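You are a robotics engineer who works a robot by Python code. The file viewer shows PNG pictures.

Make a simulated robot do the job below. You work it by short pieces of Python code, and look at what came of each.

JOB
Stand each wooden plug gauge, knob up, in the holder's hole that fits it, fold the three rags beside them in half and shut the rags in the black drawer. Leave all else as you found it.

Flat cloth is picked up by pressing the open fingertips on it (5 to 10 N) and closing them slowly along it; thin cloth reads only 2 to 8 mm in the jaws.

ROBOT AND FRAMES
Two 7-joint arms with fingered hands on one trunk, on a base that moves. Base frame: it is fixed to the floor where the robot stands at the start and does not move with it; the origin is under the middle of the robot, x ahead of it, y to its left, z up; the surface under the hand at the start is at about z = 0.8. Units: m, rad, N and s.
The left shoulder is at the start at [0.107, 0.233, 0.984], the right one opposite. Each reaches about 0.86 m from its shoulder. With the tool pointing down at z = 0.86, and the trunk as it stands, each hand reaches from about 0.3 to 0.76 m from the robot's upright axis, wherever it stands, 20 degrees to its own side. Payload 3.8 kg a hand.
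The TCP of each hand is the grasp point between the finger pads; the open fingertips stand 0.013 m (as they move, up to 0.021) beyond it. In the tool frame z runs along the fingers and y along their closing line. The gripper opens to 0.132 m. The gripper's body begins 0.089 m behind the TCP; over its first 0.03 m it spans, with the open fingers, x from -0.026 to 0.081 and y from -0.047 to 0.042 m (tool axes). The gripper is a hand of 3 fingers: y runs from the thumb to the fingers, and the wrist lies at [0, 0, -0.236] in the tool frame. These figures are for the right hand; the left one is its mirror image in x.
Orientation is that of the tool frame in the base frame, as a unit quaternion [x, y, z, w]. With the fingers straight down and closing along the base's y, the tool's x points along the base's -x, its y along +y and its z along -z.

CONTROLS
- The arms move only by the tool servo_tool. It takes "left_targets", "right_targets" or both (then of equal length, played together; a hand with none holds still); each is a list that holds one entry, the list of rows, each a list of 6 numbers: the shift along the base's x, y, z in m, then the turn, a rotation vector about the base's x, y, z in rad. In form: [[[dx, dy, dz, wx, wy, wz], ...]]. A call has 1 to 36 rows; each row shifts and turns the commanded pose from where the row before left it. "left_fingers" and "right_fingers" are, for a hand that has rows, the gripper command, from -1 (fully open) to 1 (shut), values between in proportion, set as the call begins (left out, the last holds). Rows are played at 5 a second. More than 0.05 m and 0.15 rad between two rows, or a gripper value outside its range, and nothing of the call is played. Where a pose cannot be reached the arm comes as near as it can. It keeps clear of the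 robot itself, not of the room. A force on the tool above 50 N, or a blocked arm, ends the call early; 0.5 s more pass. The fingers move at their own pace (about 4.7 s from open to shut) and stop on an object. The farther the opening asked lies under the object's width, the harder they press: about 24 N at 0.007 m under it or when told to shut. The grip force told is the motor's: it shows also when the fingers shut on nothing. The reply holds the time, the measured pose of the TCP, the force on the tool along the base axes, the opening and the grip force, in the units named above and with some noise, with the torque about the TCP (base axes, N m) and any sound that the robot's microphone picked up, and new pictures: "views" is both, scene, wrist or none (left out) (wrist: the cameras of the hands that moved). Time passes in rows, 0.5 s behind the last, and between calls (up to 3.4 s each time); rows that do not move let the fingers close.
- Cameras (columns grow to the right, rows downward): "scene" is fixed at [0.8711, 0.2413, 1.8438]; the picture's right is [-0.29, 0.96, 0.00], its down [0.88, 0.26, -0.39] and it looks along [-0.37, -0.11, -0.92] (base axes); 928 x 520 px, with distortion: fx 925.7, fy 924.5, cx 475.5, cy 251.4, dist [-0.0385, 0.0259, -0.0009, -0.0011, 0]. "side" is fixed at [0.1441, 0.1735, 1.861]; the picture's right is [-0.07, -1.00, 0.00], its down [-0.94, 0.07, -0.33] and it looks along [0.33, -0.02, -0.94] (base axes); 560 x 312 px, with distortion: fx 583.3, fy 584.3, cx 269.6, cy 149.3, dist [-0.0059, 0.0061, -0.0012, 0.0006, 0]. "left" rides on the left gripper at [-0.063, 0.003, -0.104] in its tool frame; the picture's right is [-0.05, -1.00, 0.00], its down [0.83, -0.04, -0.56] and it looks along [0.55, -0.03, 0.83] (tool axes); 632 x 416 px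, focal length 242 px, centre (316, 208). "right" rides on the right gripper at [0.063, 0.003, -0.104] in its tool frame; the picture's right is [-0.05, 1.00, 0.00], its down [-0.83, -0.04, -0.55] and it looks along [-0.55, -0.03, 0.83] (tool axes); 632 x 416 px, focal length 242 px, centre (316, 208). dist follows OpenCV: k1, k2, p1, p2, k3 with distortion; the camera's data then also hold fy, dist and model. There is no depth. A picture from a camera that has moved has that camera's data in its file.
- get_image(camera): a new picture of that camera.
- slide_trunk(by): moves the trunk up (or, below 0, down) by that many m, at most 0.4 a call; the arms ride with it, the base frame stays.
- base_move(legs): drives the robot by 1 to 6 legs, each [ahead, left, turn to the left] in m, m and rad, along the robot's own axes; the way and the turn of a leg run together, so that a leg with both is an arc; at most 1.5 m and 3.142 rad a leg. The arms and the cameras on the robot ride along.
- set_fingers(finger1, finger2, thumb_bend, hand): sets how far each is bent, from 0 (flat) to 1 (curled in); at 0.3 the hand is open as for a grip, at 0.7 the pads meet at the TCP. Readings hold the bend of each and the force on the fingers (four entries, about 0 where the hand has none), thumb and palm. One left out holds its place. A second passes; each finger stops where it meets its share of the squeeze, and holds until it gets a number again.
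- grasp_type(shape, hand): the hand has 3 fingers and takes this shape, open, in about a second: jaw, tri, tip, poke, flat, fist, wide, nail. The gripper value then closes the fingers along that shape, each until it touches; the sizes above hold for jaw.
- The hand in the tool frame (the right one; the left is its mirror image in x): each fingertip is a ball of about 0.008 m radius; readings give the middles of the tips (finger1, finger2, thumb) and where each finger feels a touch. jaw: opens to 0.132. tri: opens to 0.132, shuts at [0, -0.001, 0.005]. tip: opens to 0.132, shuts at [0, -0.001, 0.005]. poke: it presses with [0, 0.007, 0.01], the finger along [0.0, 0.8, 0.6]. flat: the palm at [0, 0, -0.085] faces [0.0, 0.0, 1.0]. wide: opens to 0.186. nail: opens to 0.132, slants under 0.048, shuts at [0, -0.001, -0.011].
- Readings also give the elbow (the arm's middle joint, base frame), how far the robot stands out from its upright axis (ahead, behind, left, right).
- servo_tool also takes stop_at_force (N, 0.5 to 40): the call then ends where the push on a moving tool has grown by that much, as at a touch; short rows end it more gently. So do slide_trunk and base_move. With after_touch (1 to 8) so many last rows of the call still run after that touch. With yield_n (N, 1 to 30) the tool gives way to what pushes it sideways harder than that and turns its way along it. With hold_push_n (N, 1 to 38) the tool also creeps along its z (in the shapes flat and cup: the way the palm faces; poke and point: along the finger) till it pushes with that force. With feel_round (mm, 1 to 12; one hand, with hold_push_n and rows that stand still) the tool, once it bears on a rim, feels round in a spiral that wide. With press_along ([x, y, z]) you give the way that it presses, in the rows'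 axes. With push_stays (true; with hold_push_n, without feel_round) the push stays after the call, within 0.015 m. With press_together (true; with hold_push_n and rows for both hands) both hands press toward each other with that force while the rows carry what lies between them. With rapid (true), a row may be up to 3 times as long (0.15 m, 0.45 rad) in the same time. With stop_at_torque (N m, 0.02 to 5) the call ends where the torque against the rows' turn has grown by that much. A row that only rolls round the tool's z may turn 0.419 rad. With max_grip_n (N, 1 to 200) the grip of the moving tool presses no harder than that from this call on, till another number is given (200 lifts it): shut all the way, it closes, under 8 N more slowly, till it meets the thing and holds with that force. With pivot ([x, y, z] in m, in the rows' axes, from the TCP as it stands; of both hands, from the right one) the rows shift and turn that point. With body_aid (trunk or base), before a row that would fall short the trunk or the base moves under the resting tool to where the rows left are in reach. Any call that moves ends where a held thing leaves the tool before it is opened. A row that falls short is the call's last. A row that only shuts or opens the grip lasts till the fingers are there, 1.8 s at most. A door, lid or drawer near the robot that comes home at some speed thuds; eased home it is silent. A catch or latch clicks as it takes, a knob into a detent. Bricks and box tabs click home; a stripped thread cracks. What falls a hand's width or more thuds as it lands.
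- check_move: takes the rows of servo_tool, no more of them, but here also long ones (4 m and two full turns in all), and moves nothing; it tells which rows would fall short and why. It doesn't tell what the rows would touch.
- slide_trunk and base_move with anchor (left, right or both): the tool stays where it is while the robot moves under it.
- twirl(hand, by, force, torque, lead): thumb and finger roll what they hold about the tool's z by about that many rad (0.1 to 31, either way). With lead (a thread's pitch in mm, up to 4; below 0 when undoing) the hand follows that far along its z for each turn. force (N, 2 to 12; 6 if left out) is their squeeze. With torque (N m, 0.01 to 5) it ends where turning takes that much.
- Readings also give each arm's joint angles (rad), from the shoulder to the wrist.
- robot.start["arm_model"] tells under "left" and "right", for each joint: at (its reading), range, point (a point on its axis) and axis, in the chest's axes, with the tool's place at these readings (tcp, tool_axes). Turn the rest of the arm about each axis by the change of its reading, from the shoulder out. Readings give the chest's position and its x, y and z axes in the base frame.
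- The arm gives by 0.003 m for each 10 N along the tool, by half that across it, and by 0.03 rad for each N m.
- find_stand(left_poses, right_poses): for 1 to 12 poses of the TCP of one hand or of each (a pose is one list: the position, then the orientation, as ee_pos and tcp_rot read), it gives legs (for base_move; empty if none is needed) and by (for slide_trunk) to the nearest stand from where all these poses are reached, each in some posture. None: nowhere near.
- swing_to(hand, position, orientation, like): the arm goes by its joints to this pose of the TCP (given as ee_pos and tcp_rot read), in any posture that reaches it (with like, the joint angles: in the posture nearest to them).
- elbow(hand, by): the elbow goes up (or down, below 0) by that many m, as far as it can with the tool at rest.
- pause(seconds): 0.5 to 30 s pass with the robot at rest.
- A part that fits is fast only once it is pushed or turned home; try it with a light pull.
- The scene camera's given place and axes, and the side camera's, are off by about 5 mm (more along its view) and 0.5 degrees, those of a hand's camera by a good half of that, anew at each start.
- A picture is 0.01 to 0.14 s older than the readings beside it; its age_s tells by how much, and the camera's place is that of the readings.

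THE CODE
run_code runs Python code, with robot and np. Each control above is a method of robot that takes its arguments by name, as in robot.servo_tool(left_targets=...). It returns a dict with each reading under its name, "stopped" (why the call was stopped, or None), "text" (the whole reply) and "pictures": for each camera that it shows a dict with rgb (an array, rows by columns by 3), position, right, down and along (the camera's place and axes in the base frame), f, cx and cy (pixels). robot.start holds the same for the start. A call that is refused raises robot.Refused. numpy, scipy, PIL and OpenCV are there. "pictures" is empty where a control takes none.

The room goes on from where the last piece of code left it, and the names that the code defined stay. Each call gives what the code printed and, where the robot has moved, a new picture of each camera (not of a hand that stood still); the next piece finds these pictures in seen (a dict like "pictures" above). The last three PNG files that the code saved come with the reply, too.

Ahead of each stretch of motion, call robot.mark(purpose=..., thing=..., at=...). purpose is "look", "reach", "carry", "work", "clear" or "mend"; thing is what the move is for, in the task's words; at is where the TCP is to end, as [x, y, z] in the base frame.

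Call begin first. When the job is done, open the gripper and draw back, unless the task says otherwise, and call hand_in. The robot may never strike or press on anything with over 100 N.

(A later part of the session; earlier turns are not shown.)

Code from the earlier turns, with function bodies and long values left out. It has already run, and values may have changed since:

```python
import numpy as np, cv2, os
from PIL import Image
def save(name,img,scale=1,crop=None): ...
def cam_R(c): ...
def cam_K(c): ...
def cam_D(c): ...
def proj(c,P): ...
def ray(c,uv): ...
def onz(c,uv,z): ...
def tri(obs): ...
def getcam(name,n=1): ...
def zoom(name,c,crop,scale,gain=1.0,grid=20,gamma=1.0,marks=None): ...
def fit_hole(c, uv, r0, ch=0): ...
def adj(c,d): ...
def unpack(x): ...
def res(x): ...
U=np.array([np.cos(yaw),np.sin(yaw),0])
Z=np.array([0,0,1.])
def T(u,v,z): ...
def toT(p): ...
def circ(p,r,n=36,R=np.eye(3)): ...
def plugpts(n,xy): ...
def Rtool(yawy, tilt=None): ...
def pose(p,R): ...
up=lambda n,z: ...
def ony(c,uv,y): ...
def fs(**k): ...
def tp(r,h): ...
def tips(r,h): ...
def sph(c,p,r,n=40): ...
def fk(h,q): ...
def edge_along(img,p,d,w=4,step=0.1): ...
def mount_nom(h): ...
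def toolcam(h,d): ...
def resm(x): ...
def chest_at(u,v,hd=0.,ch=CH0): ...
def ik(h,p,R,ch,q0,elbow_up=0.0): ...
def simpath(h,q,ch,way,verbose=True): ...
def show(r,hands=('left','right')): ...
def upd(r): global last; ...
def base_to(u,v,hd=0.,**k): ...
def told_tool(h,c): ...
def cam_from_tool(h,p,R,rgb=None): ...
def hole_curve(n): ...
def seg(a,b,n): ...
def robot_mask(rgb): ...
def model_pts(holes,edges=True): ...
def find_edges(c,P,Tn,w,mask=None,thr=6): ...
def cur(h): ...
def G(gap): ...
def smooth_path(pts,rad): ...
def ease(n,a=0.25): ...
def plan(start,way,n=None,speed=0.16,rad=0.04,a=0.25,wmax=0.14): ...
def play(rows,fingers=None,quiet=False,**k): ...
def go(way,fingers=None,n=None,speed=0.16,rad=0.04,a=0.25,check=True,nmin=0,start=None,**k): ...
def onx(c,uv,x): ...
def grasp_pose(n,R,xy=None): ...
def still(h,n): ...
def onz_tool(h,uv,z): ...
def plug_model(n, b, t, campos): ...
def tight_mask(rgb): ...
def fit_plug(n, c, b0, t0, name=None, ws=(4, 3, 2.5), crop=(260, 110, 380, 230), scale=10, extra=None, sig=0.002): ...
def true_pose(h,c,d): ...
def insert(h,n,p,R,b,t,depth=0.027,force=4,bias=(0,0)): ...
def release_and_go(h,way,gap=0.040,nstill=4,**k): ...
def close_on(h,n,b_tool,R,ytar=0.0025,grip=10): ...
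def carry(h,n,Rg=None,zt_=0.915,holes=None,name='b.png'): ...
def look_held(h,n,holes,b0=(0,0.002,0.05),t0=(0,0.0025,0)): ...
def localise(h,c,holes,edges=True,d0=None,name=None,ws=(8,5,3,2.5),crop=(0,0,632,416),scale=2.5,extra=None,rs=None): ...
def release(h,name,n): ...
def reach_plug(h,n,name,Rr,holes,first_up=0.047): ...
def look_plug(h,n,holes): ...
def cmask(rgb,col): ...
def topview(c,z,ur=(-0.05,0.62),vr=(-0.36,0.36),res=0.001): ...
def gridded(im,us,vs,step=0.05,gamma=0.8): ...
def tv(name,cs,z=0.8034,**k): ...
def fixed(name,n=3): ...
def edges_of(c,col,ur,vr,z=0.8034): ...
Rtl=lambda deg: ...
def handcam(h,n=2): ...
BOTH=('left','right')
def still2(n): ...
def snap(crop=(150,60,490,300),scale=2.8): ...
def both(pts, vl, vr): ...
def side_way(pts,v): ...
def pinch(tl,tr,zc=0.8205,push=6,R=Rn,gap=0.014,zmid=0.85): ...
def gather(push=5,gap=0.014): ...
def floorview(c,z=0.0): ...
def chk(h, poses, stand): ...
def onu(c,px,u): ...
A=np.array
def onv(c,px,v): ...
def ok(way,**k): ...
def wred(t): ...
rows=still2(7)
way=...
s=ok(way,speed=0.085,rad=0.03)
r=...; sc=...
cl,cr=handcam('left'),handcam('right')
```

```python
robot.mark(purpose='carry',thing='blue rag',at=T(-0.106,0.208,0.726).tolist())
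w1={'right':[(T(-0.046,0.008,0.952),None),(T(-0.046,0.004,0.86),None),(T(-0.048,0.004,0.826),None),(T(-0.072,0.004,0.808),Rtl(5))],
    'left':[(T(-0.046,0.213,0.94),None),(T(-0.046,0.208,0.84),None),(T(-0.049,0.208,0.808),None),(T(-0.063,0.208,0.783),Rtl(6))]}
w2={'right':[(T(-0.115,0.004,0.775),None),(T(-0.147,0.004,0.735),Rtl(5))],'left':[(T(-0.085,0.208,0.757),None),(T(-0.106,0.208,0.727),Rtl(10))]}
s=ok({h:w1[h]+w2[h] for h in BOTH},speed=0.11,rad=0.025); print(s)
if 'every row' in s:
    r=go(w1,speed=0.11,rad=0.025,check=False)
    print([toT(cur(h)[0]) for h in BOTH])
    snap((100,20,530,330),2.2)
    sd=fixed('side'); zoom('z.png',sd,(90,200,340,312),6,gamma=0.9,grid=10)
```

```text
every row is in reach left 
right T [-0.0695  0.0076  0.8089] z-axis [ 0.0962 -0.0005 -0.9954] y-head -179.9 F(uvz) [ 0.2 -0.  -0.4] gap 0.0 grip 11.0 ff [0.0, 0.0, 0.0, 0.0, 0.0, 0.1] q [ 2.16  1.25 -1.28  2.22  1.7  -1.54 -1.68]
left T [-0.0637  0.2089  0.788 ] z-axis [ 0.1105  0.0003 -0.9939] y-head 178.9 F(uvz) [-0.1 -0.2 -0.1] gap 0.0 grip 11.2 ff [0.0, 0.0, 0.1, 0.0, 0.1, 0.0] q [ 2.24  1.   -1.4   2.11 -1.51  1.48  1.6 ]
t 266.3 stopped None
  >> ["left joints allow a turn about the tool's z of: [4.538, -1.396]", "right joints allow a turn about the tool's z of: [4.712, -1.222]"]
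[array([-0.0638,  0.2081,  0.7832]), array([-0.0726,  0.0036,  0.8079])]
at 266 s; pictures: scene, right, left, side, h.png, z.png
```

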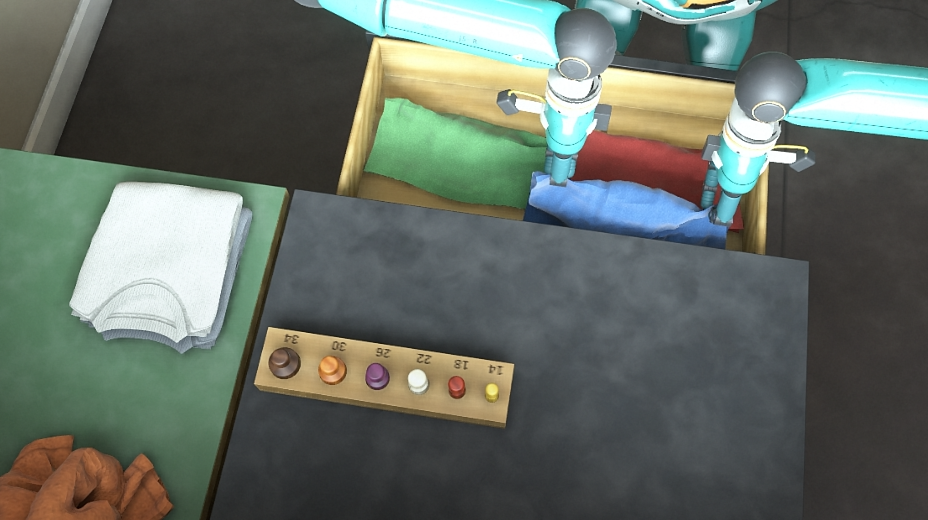

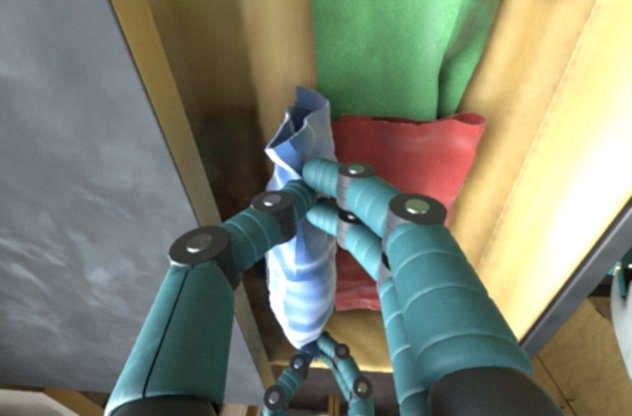

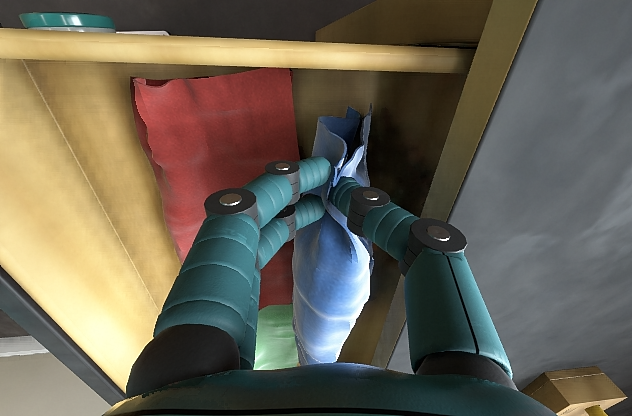

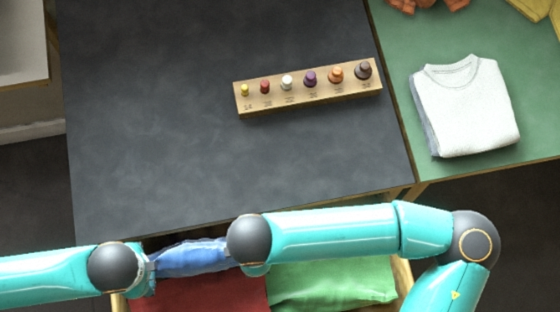

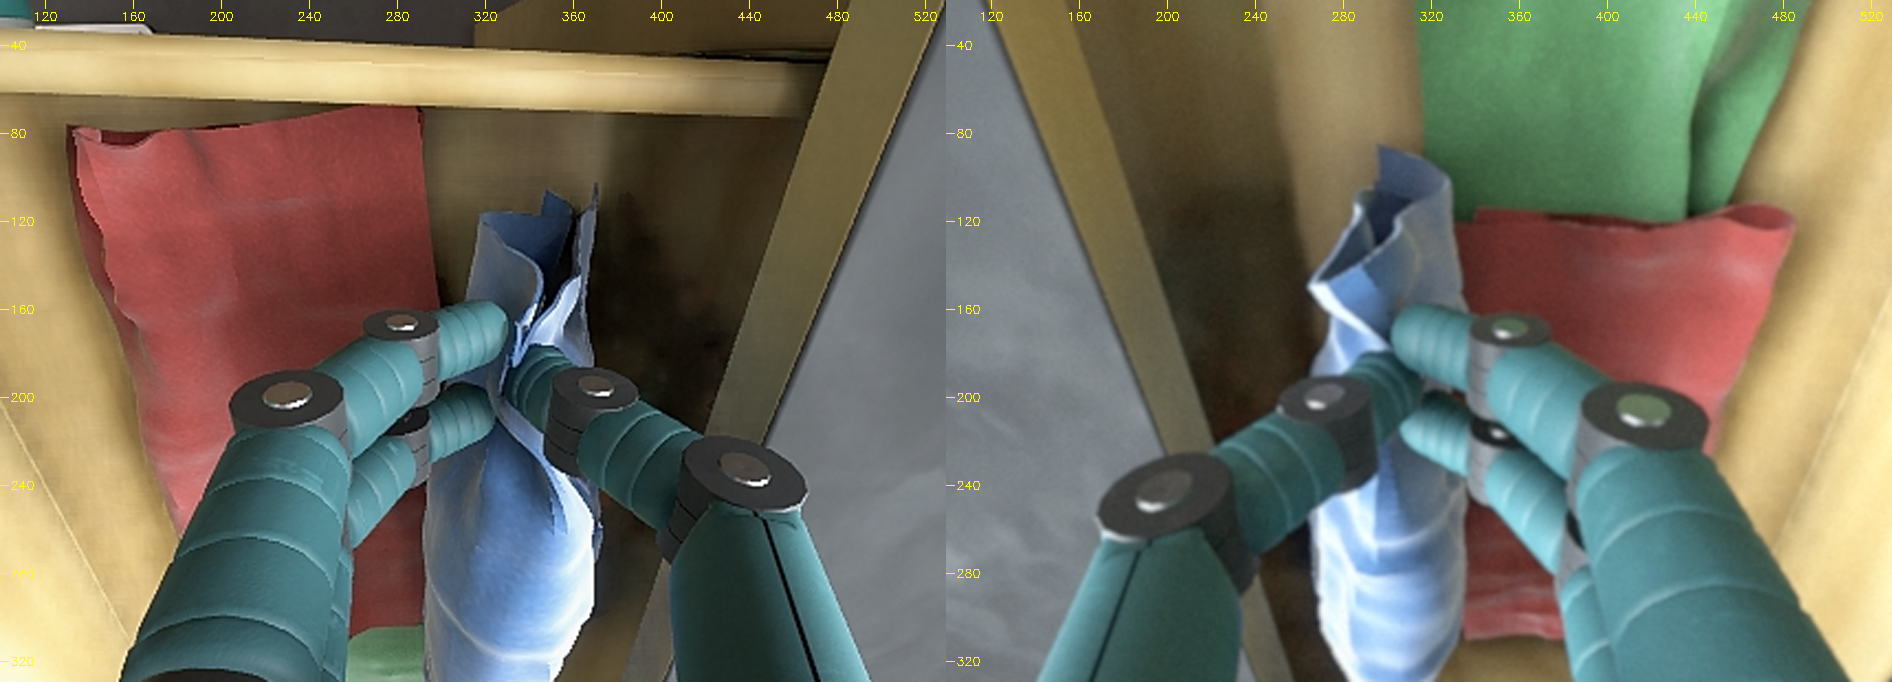

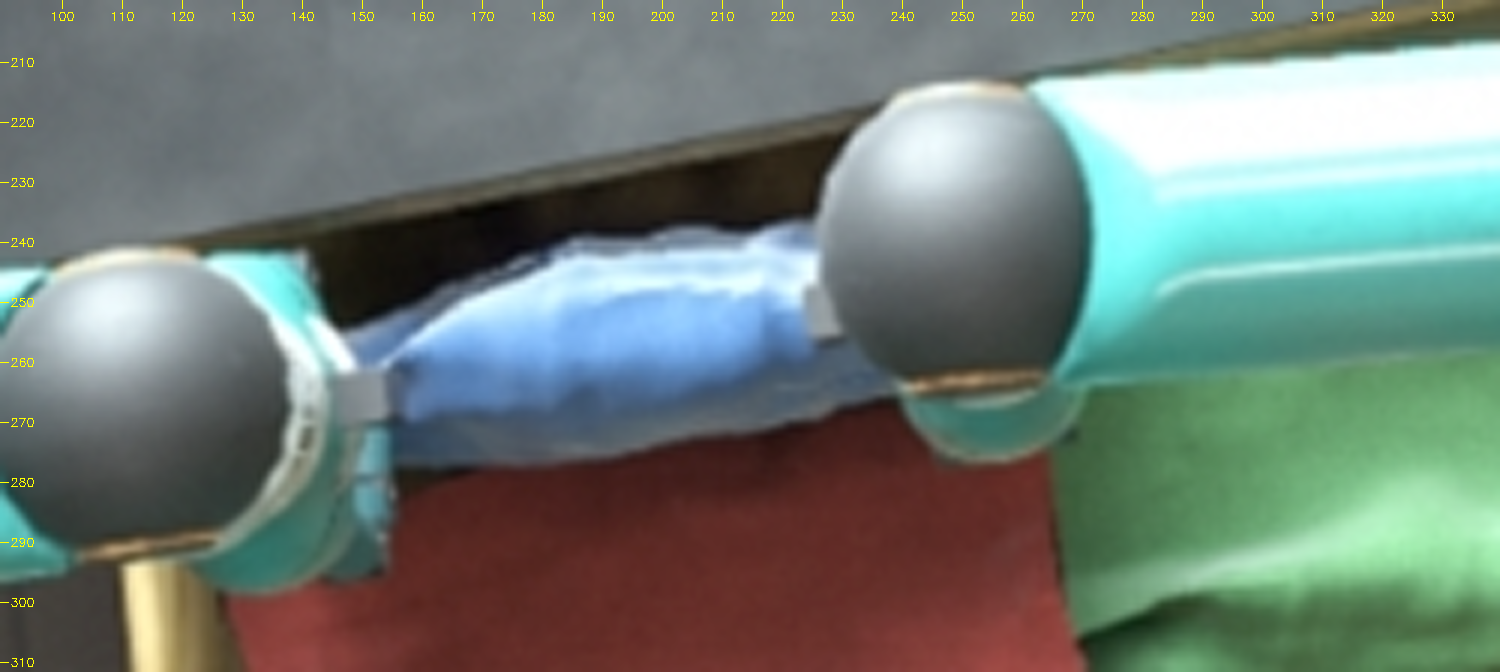

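```python
cl,cr=handcam('left'),handcam('right')
out=[]
for c,crop in((cl,(295,85,395,185)),(cr,(250,70,350,170))):
    zoom('tmp_.png',c,crop,9,gamma=0.65,grid=10); out.append(np.array(Image.open('tmp_.png')))
os.remove('tmp_.png'); Image.fromarray(np.hstack(out)).save('z.png')
for px in((348,106),(345,116),(360,113),(318,116)): print(px,toT(onz(cl,px,0.695)))
print(toT(onz(cl,(370,103),0.705)))
print(toT(onz(cr,(296,85),0.695)),toT(onz(cr,(287,105),0.70)))
```

```text
(348, 106) [-0.0336  0.2359  0.695 ]
(345, 116) [-0.0352  0.2283  0.695 ]
(360, 113) [-0.0232  0.2308  0.695 ]
(318, 116) [-0.057   0.2281  0.695 ]
[-0.0196  0.2401  0.705 ]
[-0.0503 -0.0351  0.695 ] [-0.0422 -0.0212  0.7   ]
at 266 s; pictures: z.png
```

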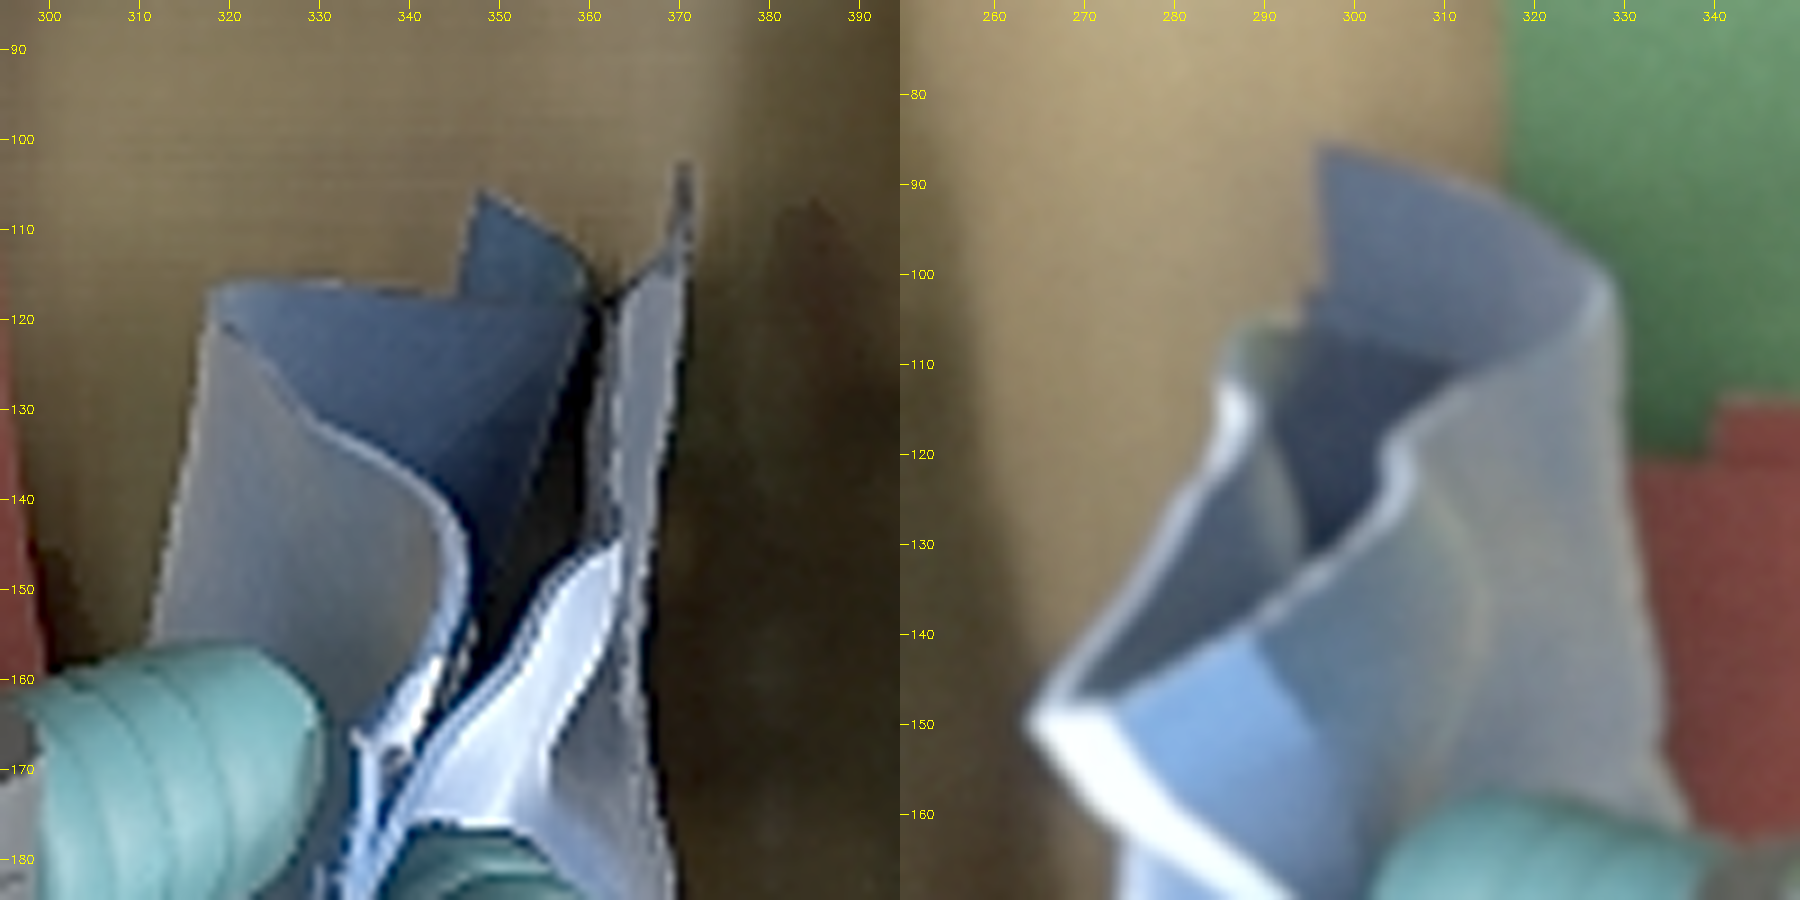

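```python
robot.mark(purpose='mend',thing='blue rag',at=T(-0.125,0.208,0.786).tolist())
w={'right':[(T(-0.148,0.004,0.788),Rtl(4))],'left':[(T(-0.122,0.208,0.786),Rtl(6))]}
s=ok(w,speed=0.08); print(s)
if 'every row' in s:
    r=go(w,speed=0.08,check=False)
cl,cr=handcam('left'),handcam('right')
out=[]
for c,crop in((cl,(290,70,450,200)),(cr,(180,70,340,200))):
    zoom('tmp_.png',c,crop,5.8,gamma=0.65,grid=20); out.append(np.array(Image.open('tmp_.png')))
os.remove('tmp_.png'); Image.fromarray(np.hstack(out)).save('h.png')
sd=fixed('side'); zoom('z.png',sd,(90,200,340,312),6,gamma=0.7,grid=10)
```

```text
every row is in reach left 
right T [-0.1453  0.0086  0.7892] z-axis [ 0.0821  0.0004 -0.9966] y-head -179.9 F(uvz) [ 0.2  0.2 -0.5] gap 0.0 grip 11.3 ff [0.0, 0.0, 0.1, 0.0, 0.1, 0.0] q [ 2.13  1.27 -1.26  2.48  1.69 -1.52 -1.44]
left T [-0.1224  0.2085  0.7907] z-axis [ 0.1049  0.0013 -0.9945] y-head 179.5 F(uvz) [ 0.1 -0.1 -0.1] gap 0.0 grip 11.2 ff [0.0, 0.1, 0.1, 0.0, 0.1, 0.0] q [ 2.28  0.99 -1.4   2.3  -1.47  1.48  1.8 ]
t 267.9 stopped None
  >> ["left joints allow a turn about the tool's z of: [4.712, -1.222]", "right joints allow a turn about the tool's z of: [4.363, -1.571]"]
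at 268 s; pictures: scene, right, left, side, h.png, z.png
```

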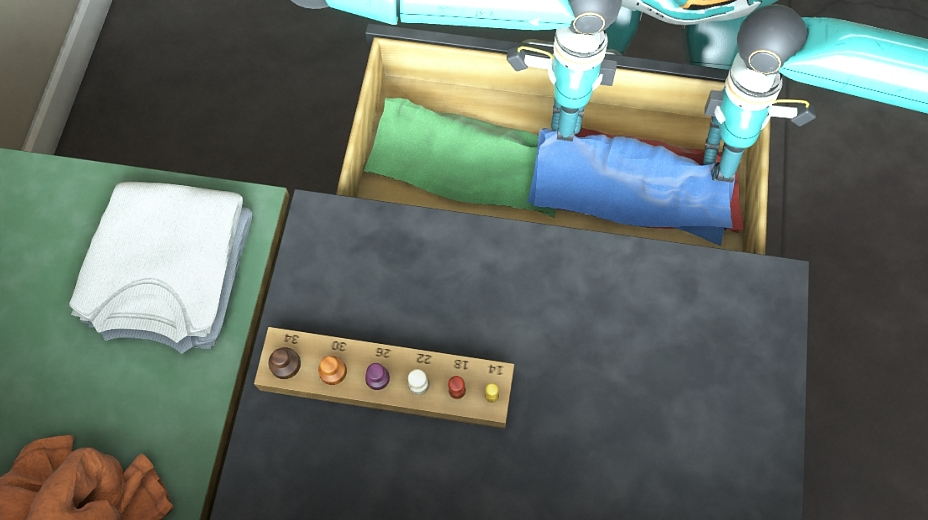

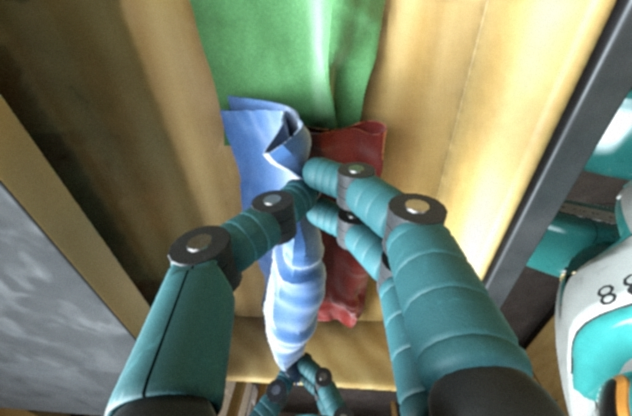

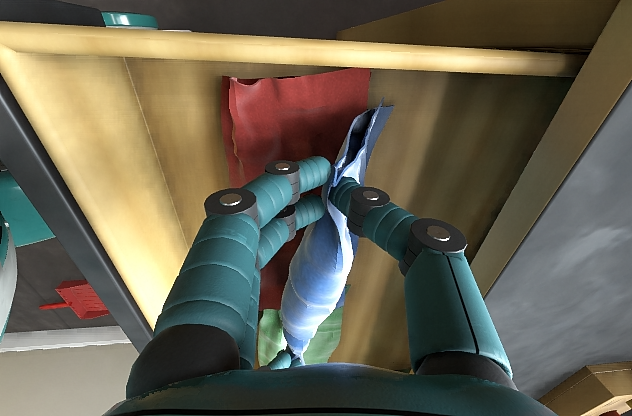

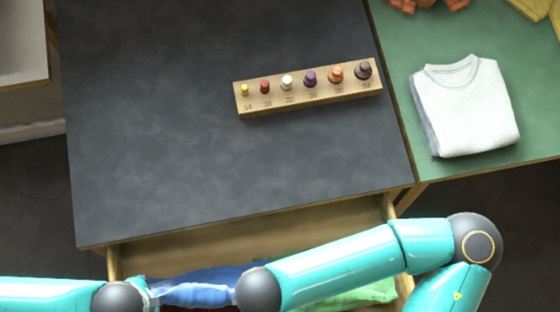

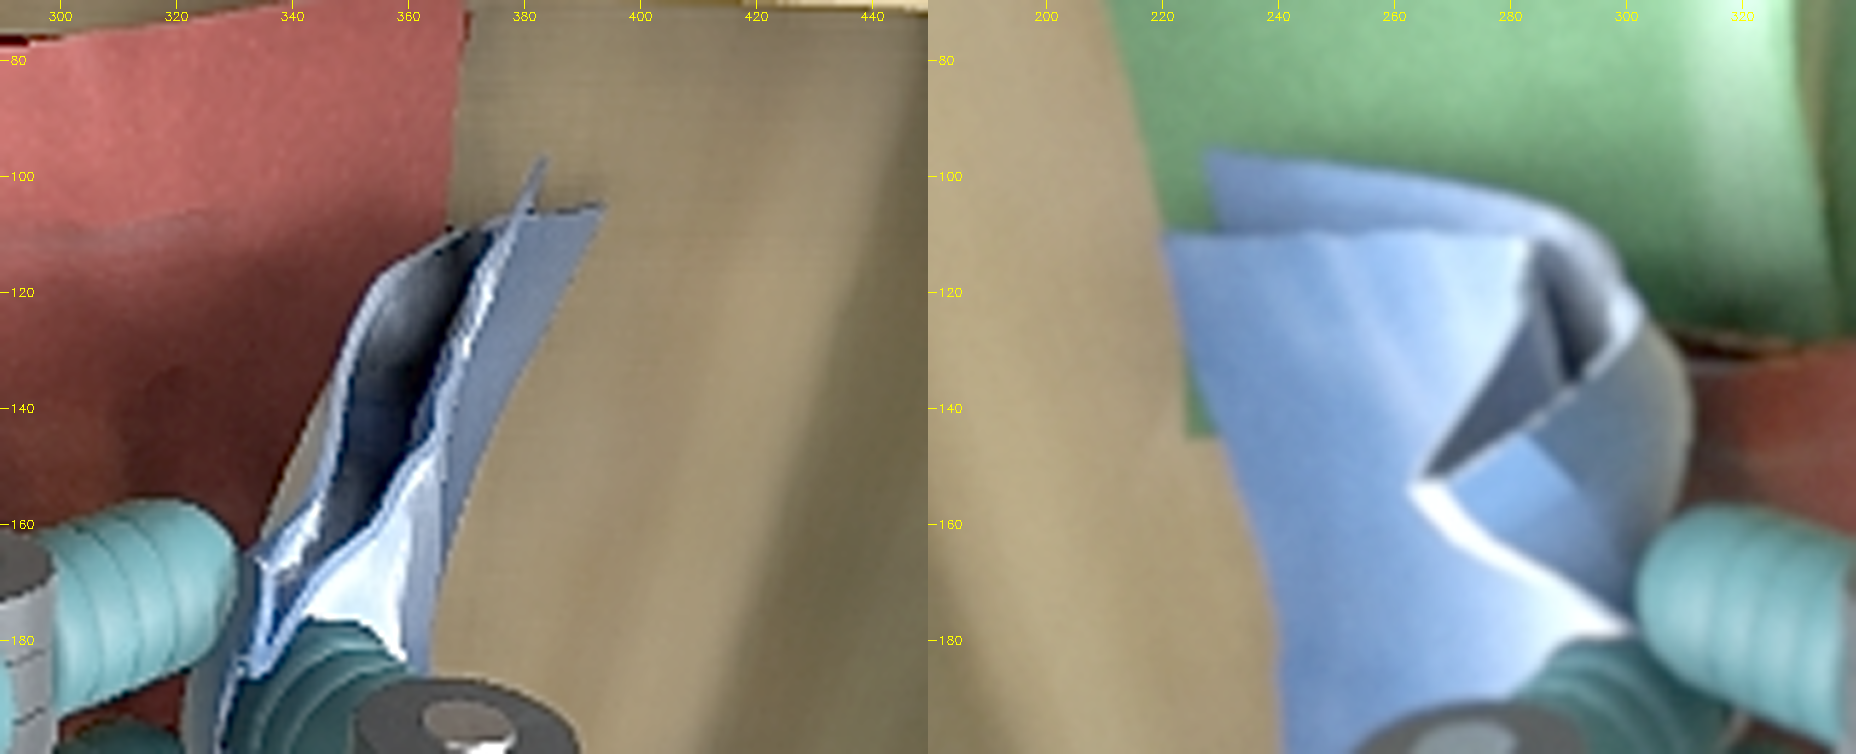

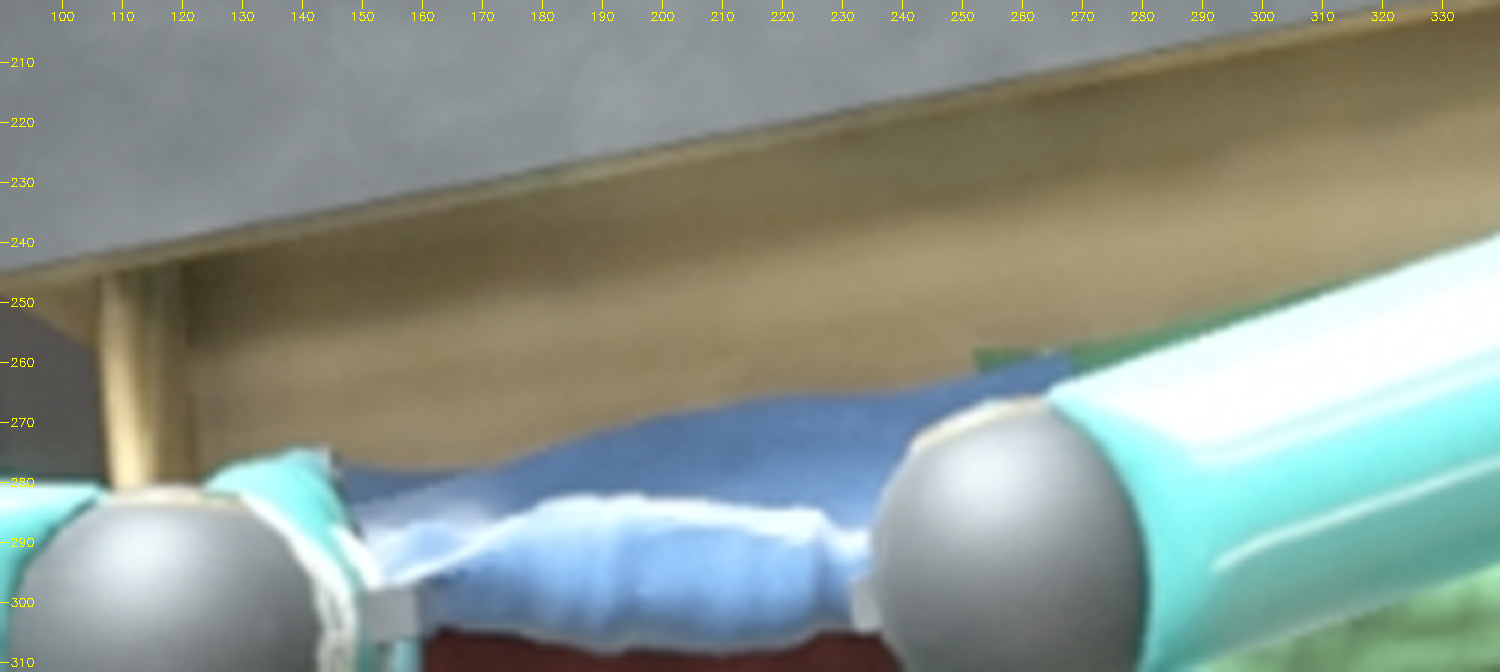

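```python
sc=fixed('scene')
for nm,c,a,b in(('L far',cl,(731,228),(383.5,96.5)),('L near',cl,(720,243.5),(394,105))):
    p,e=tri([(sc,A(a)),(c,A(b))]); print(nm,toT(p),e)
print(toT(onz(cr,(227.5,95),0.70)),toT(onz(cr,(220,110),0.703)))
robot.mark(purpose='carry',thing='blue rag',at=T(-0.14,0.208,0.73).tolist())
w={'right':[(T(-0.162,0.004,0.765),None),(T(-0.18,0.004,0.74),Rtl(0))],'left':[(T(-0.112,0.208,0.768),None),(T(-0.124,0.208,0.748),None),(T(-0.141,0.208,0.729),Rtl(8))]}
s=ok(w,speed=0.07,rad=0.012); print(s)
if 'every row' in s:
    r=go(w,speed=0.07,rad=0.012,check=False)
    print([toT(cur(h)[0]) for h in BOTH])
    snap((100,20,530,330),2.2)
    sc=fixed('scene'); zoom('z.png',sc,(490,60,820,270),4.5,gamma=1,grid=20)
```

```text
L far [-0.0721  0.2451  0.7141] [array([0.6, 0.3]), array([-0.7,  1.2])]
L near [-0.0554  0.236   0.6961] [array([0.9, 0.5]), array([-1. ,  1.6])]
[-0.0793 -0.0327  0.7   ] [-0.0721 -0.023   0.703 ]
right hand would fall short: row 5 (row 5: joint 4, 6 at its end (1 is at the shoulder); short by 0.007 m and 0.0 rad; another posture of the arm reaches the last pose; with body_aid the robot looks for a place from which the rows are in reach) left
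at 268 s; pictures: scene, side
```

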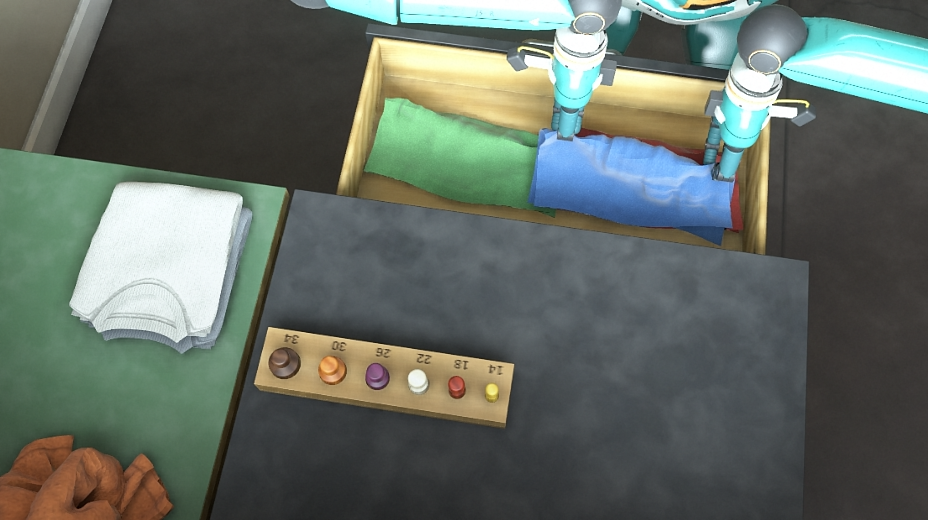

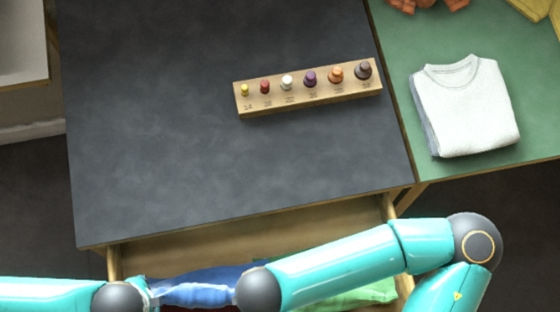

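```python
for t,ue in((-4,-0.182),(-6,-0.182),(-4,-0.175),(-8,-0.182)):
    w={'right':[(T(-0.163,0.006,0.766),None),(T(ue,0.006,0.74),Rtl(t))],'left':[(T(-0.112,0.208,0.768),None),(T(-0.124,0.208,0.748),None),(T(-0.141,0.208,0.729),Rtl(8))]}
    s=ok(w,speed=0.07,rad=0.012); print(t,ue,s)
    if 'every row' in s: break
if 'every row' in s:
    r=go(w,speed=0.07,rad=0.012,check=False)
    print([toT(cur(h)[0]) for h in BOTH])
    snap((100,20,530,330),2.2)
    sc=fixed('scene'); zoom('z.png',sc,(490,60,820,270),4.5,gamma=1,grid=20)
```

```text
-4 -0.182 every row is in reach left 
right T [-0.1795  0.0095  0.7404] z-axis [-0.0564  0.0036 -0.9984] y-head -179.9 F(uvz) [-0.2  0.1 -0.3] gap 0.0 grip 10.8 ff [0.0, 0.1, 0.1, 0.1, 0.0, 0.1] q [ 2.02  1.23 -1.34  2.5   1.65 -1.45 -1.42]
left T [-0.1413  0.2089  0.7341] z-axis [ 0.138  -0.01   -0.9904] y-head 179.1 F(uvz) [-0.2 -0.4 -0.2] gap 0.0 grip 10.7 ff [0.0, 0.0, 0.0, 0.0, 0.0, 0.0] q [ 2.17  0.94 -1.48  2.39 -1.7   1.43  1.93]
t 269.6 stopped None
  >> ["left joints allow a turn about the tool's z of: [4.887, -1.047]", "right joints allow a turn about the tool's z of: [4.363, -1.571]"]
[array([-0.1413,  0.2082,  0.729 ]), array([-0.1822,  0.0054,  0.7395])]
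at 270 s; pictures: scene, right, left, side, h.png, z.png
```

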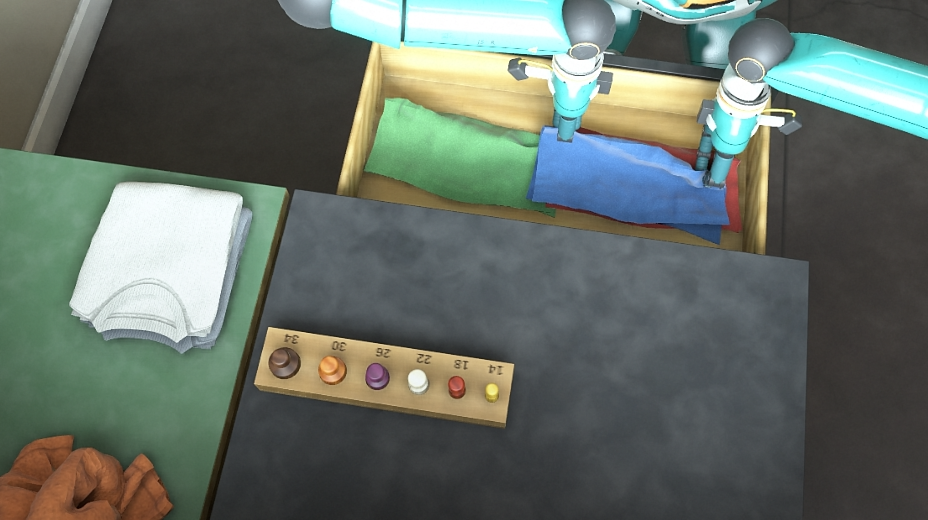

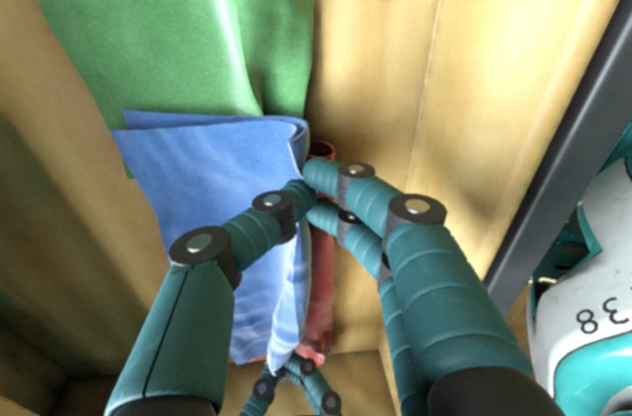

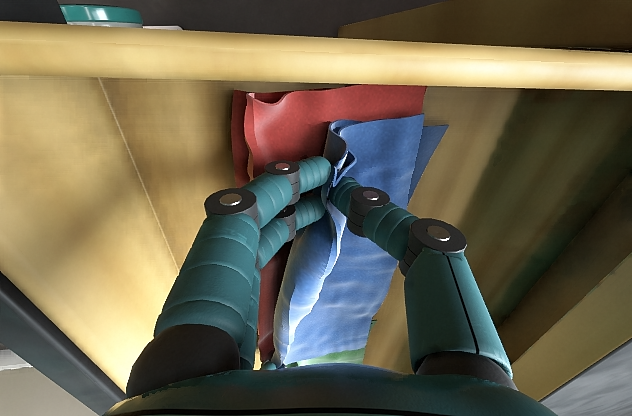

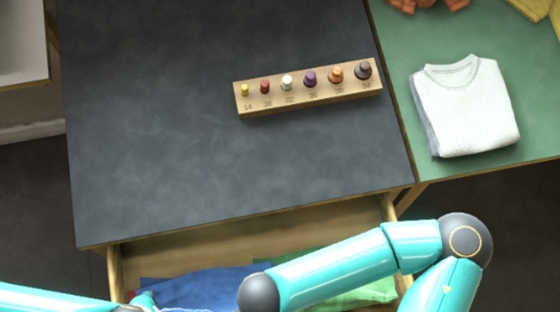

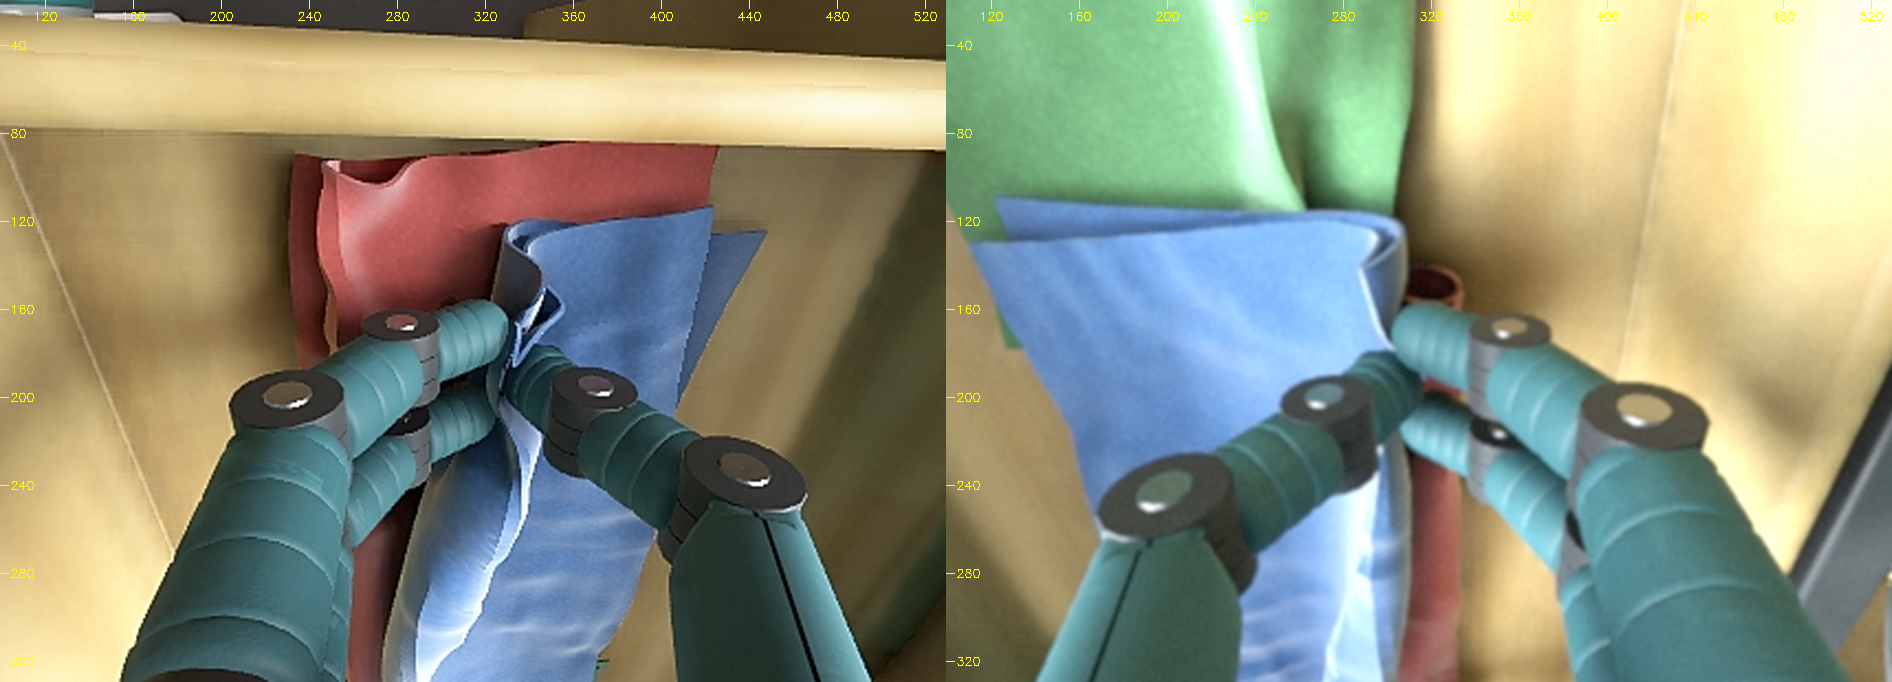

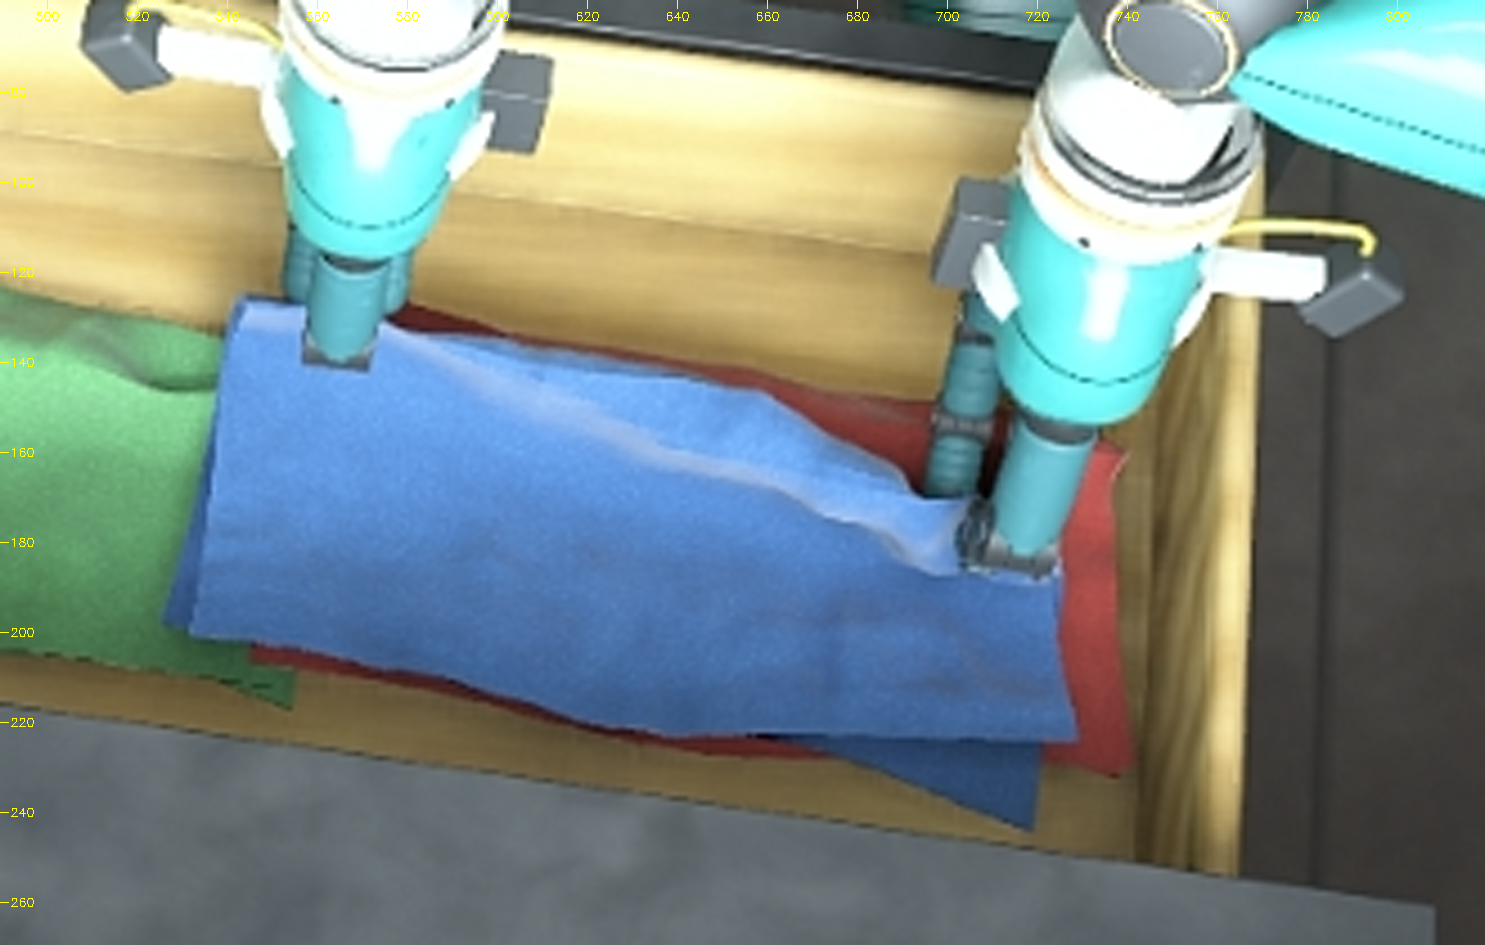

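```python
robot.mark(purpose='clear',thing='blue rag',at=T(-0.14,0.2,0.85).tolist())
rows={h:np.zeros((5,6)) for h in BOTH}
rows['left'][1:,:3]=(-U*0.014+Z*0.008)/4; rows['right'][2:,:3]=(Z*0.008)/3
r=play(rows,{'left':G(0.040),'right':G(0.024)},quiet=True)
w={'left':[(T(-0.155,0.208,0.79),None),(T(-0.13,0.20,0.85),Rtl(8))],'right':[(T(-0.177,0.004,0.79),Rtl(-3)),(T(-0.13,-0.05,0.86),Rtl(5))]}
s=ok(w,speed=0.12,rad=0.03); print(s)
if 'every row' in s: r=go(w,speed=0.12,rad=0.03,check=False)
snap((100,20,530,330),2.2)
sc=fixed('scene'); zoom('z.png',sc,(340,60,800,270),4,gamma=1,grid=20)
```

```text
>> ["left joints allow a turn about the tool's z of: [4.887, -1.047]", "right joints allow a turn about the tool's z of: [4.363, -1.571]"]
every row is in reach left 
left T [-0.1298  0.2008  0.8549] z-axis [ 0.1357 -0.0015 -0.9908] y-head 179.0 F(uvz) [-0.3 -0.4  0.3] gap 0.0406 grip 0.0 ff [0.0, 0.0, 0.1, 0.1, 0.0, 0.0] q [ 2.38  0.99 -1.28  2.27 -1.33  1.57  1.8 ]
right T [-0.1272 -0.0457  0.8602] z-axis [ 0.096  -0.0031 -0.9954] y-head -179.6 F(uvz) [ 0.1  0.5 -0.1] gap 0.0259 grip 0.0 ff [0.0, 0.1, 0.1, 0.0, 0.0, 0.0] q [ 2.22  1.5  -1.16  2.41  1.9  -1.61 -1.71]
t 273.7 stopped None
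  >> ["left joints allow a turn about the tool's z of: [4.887, -1.222]", "right joints allow a turn about the tool's z of: [4.712, -1.222]"]
at 274 s; pictures: scene, right, left, side, h.png, z.png
```

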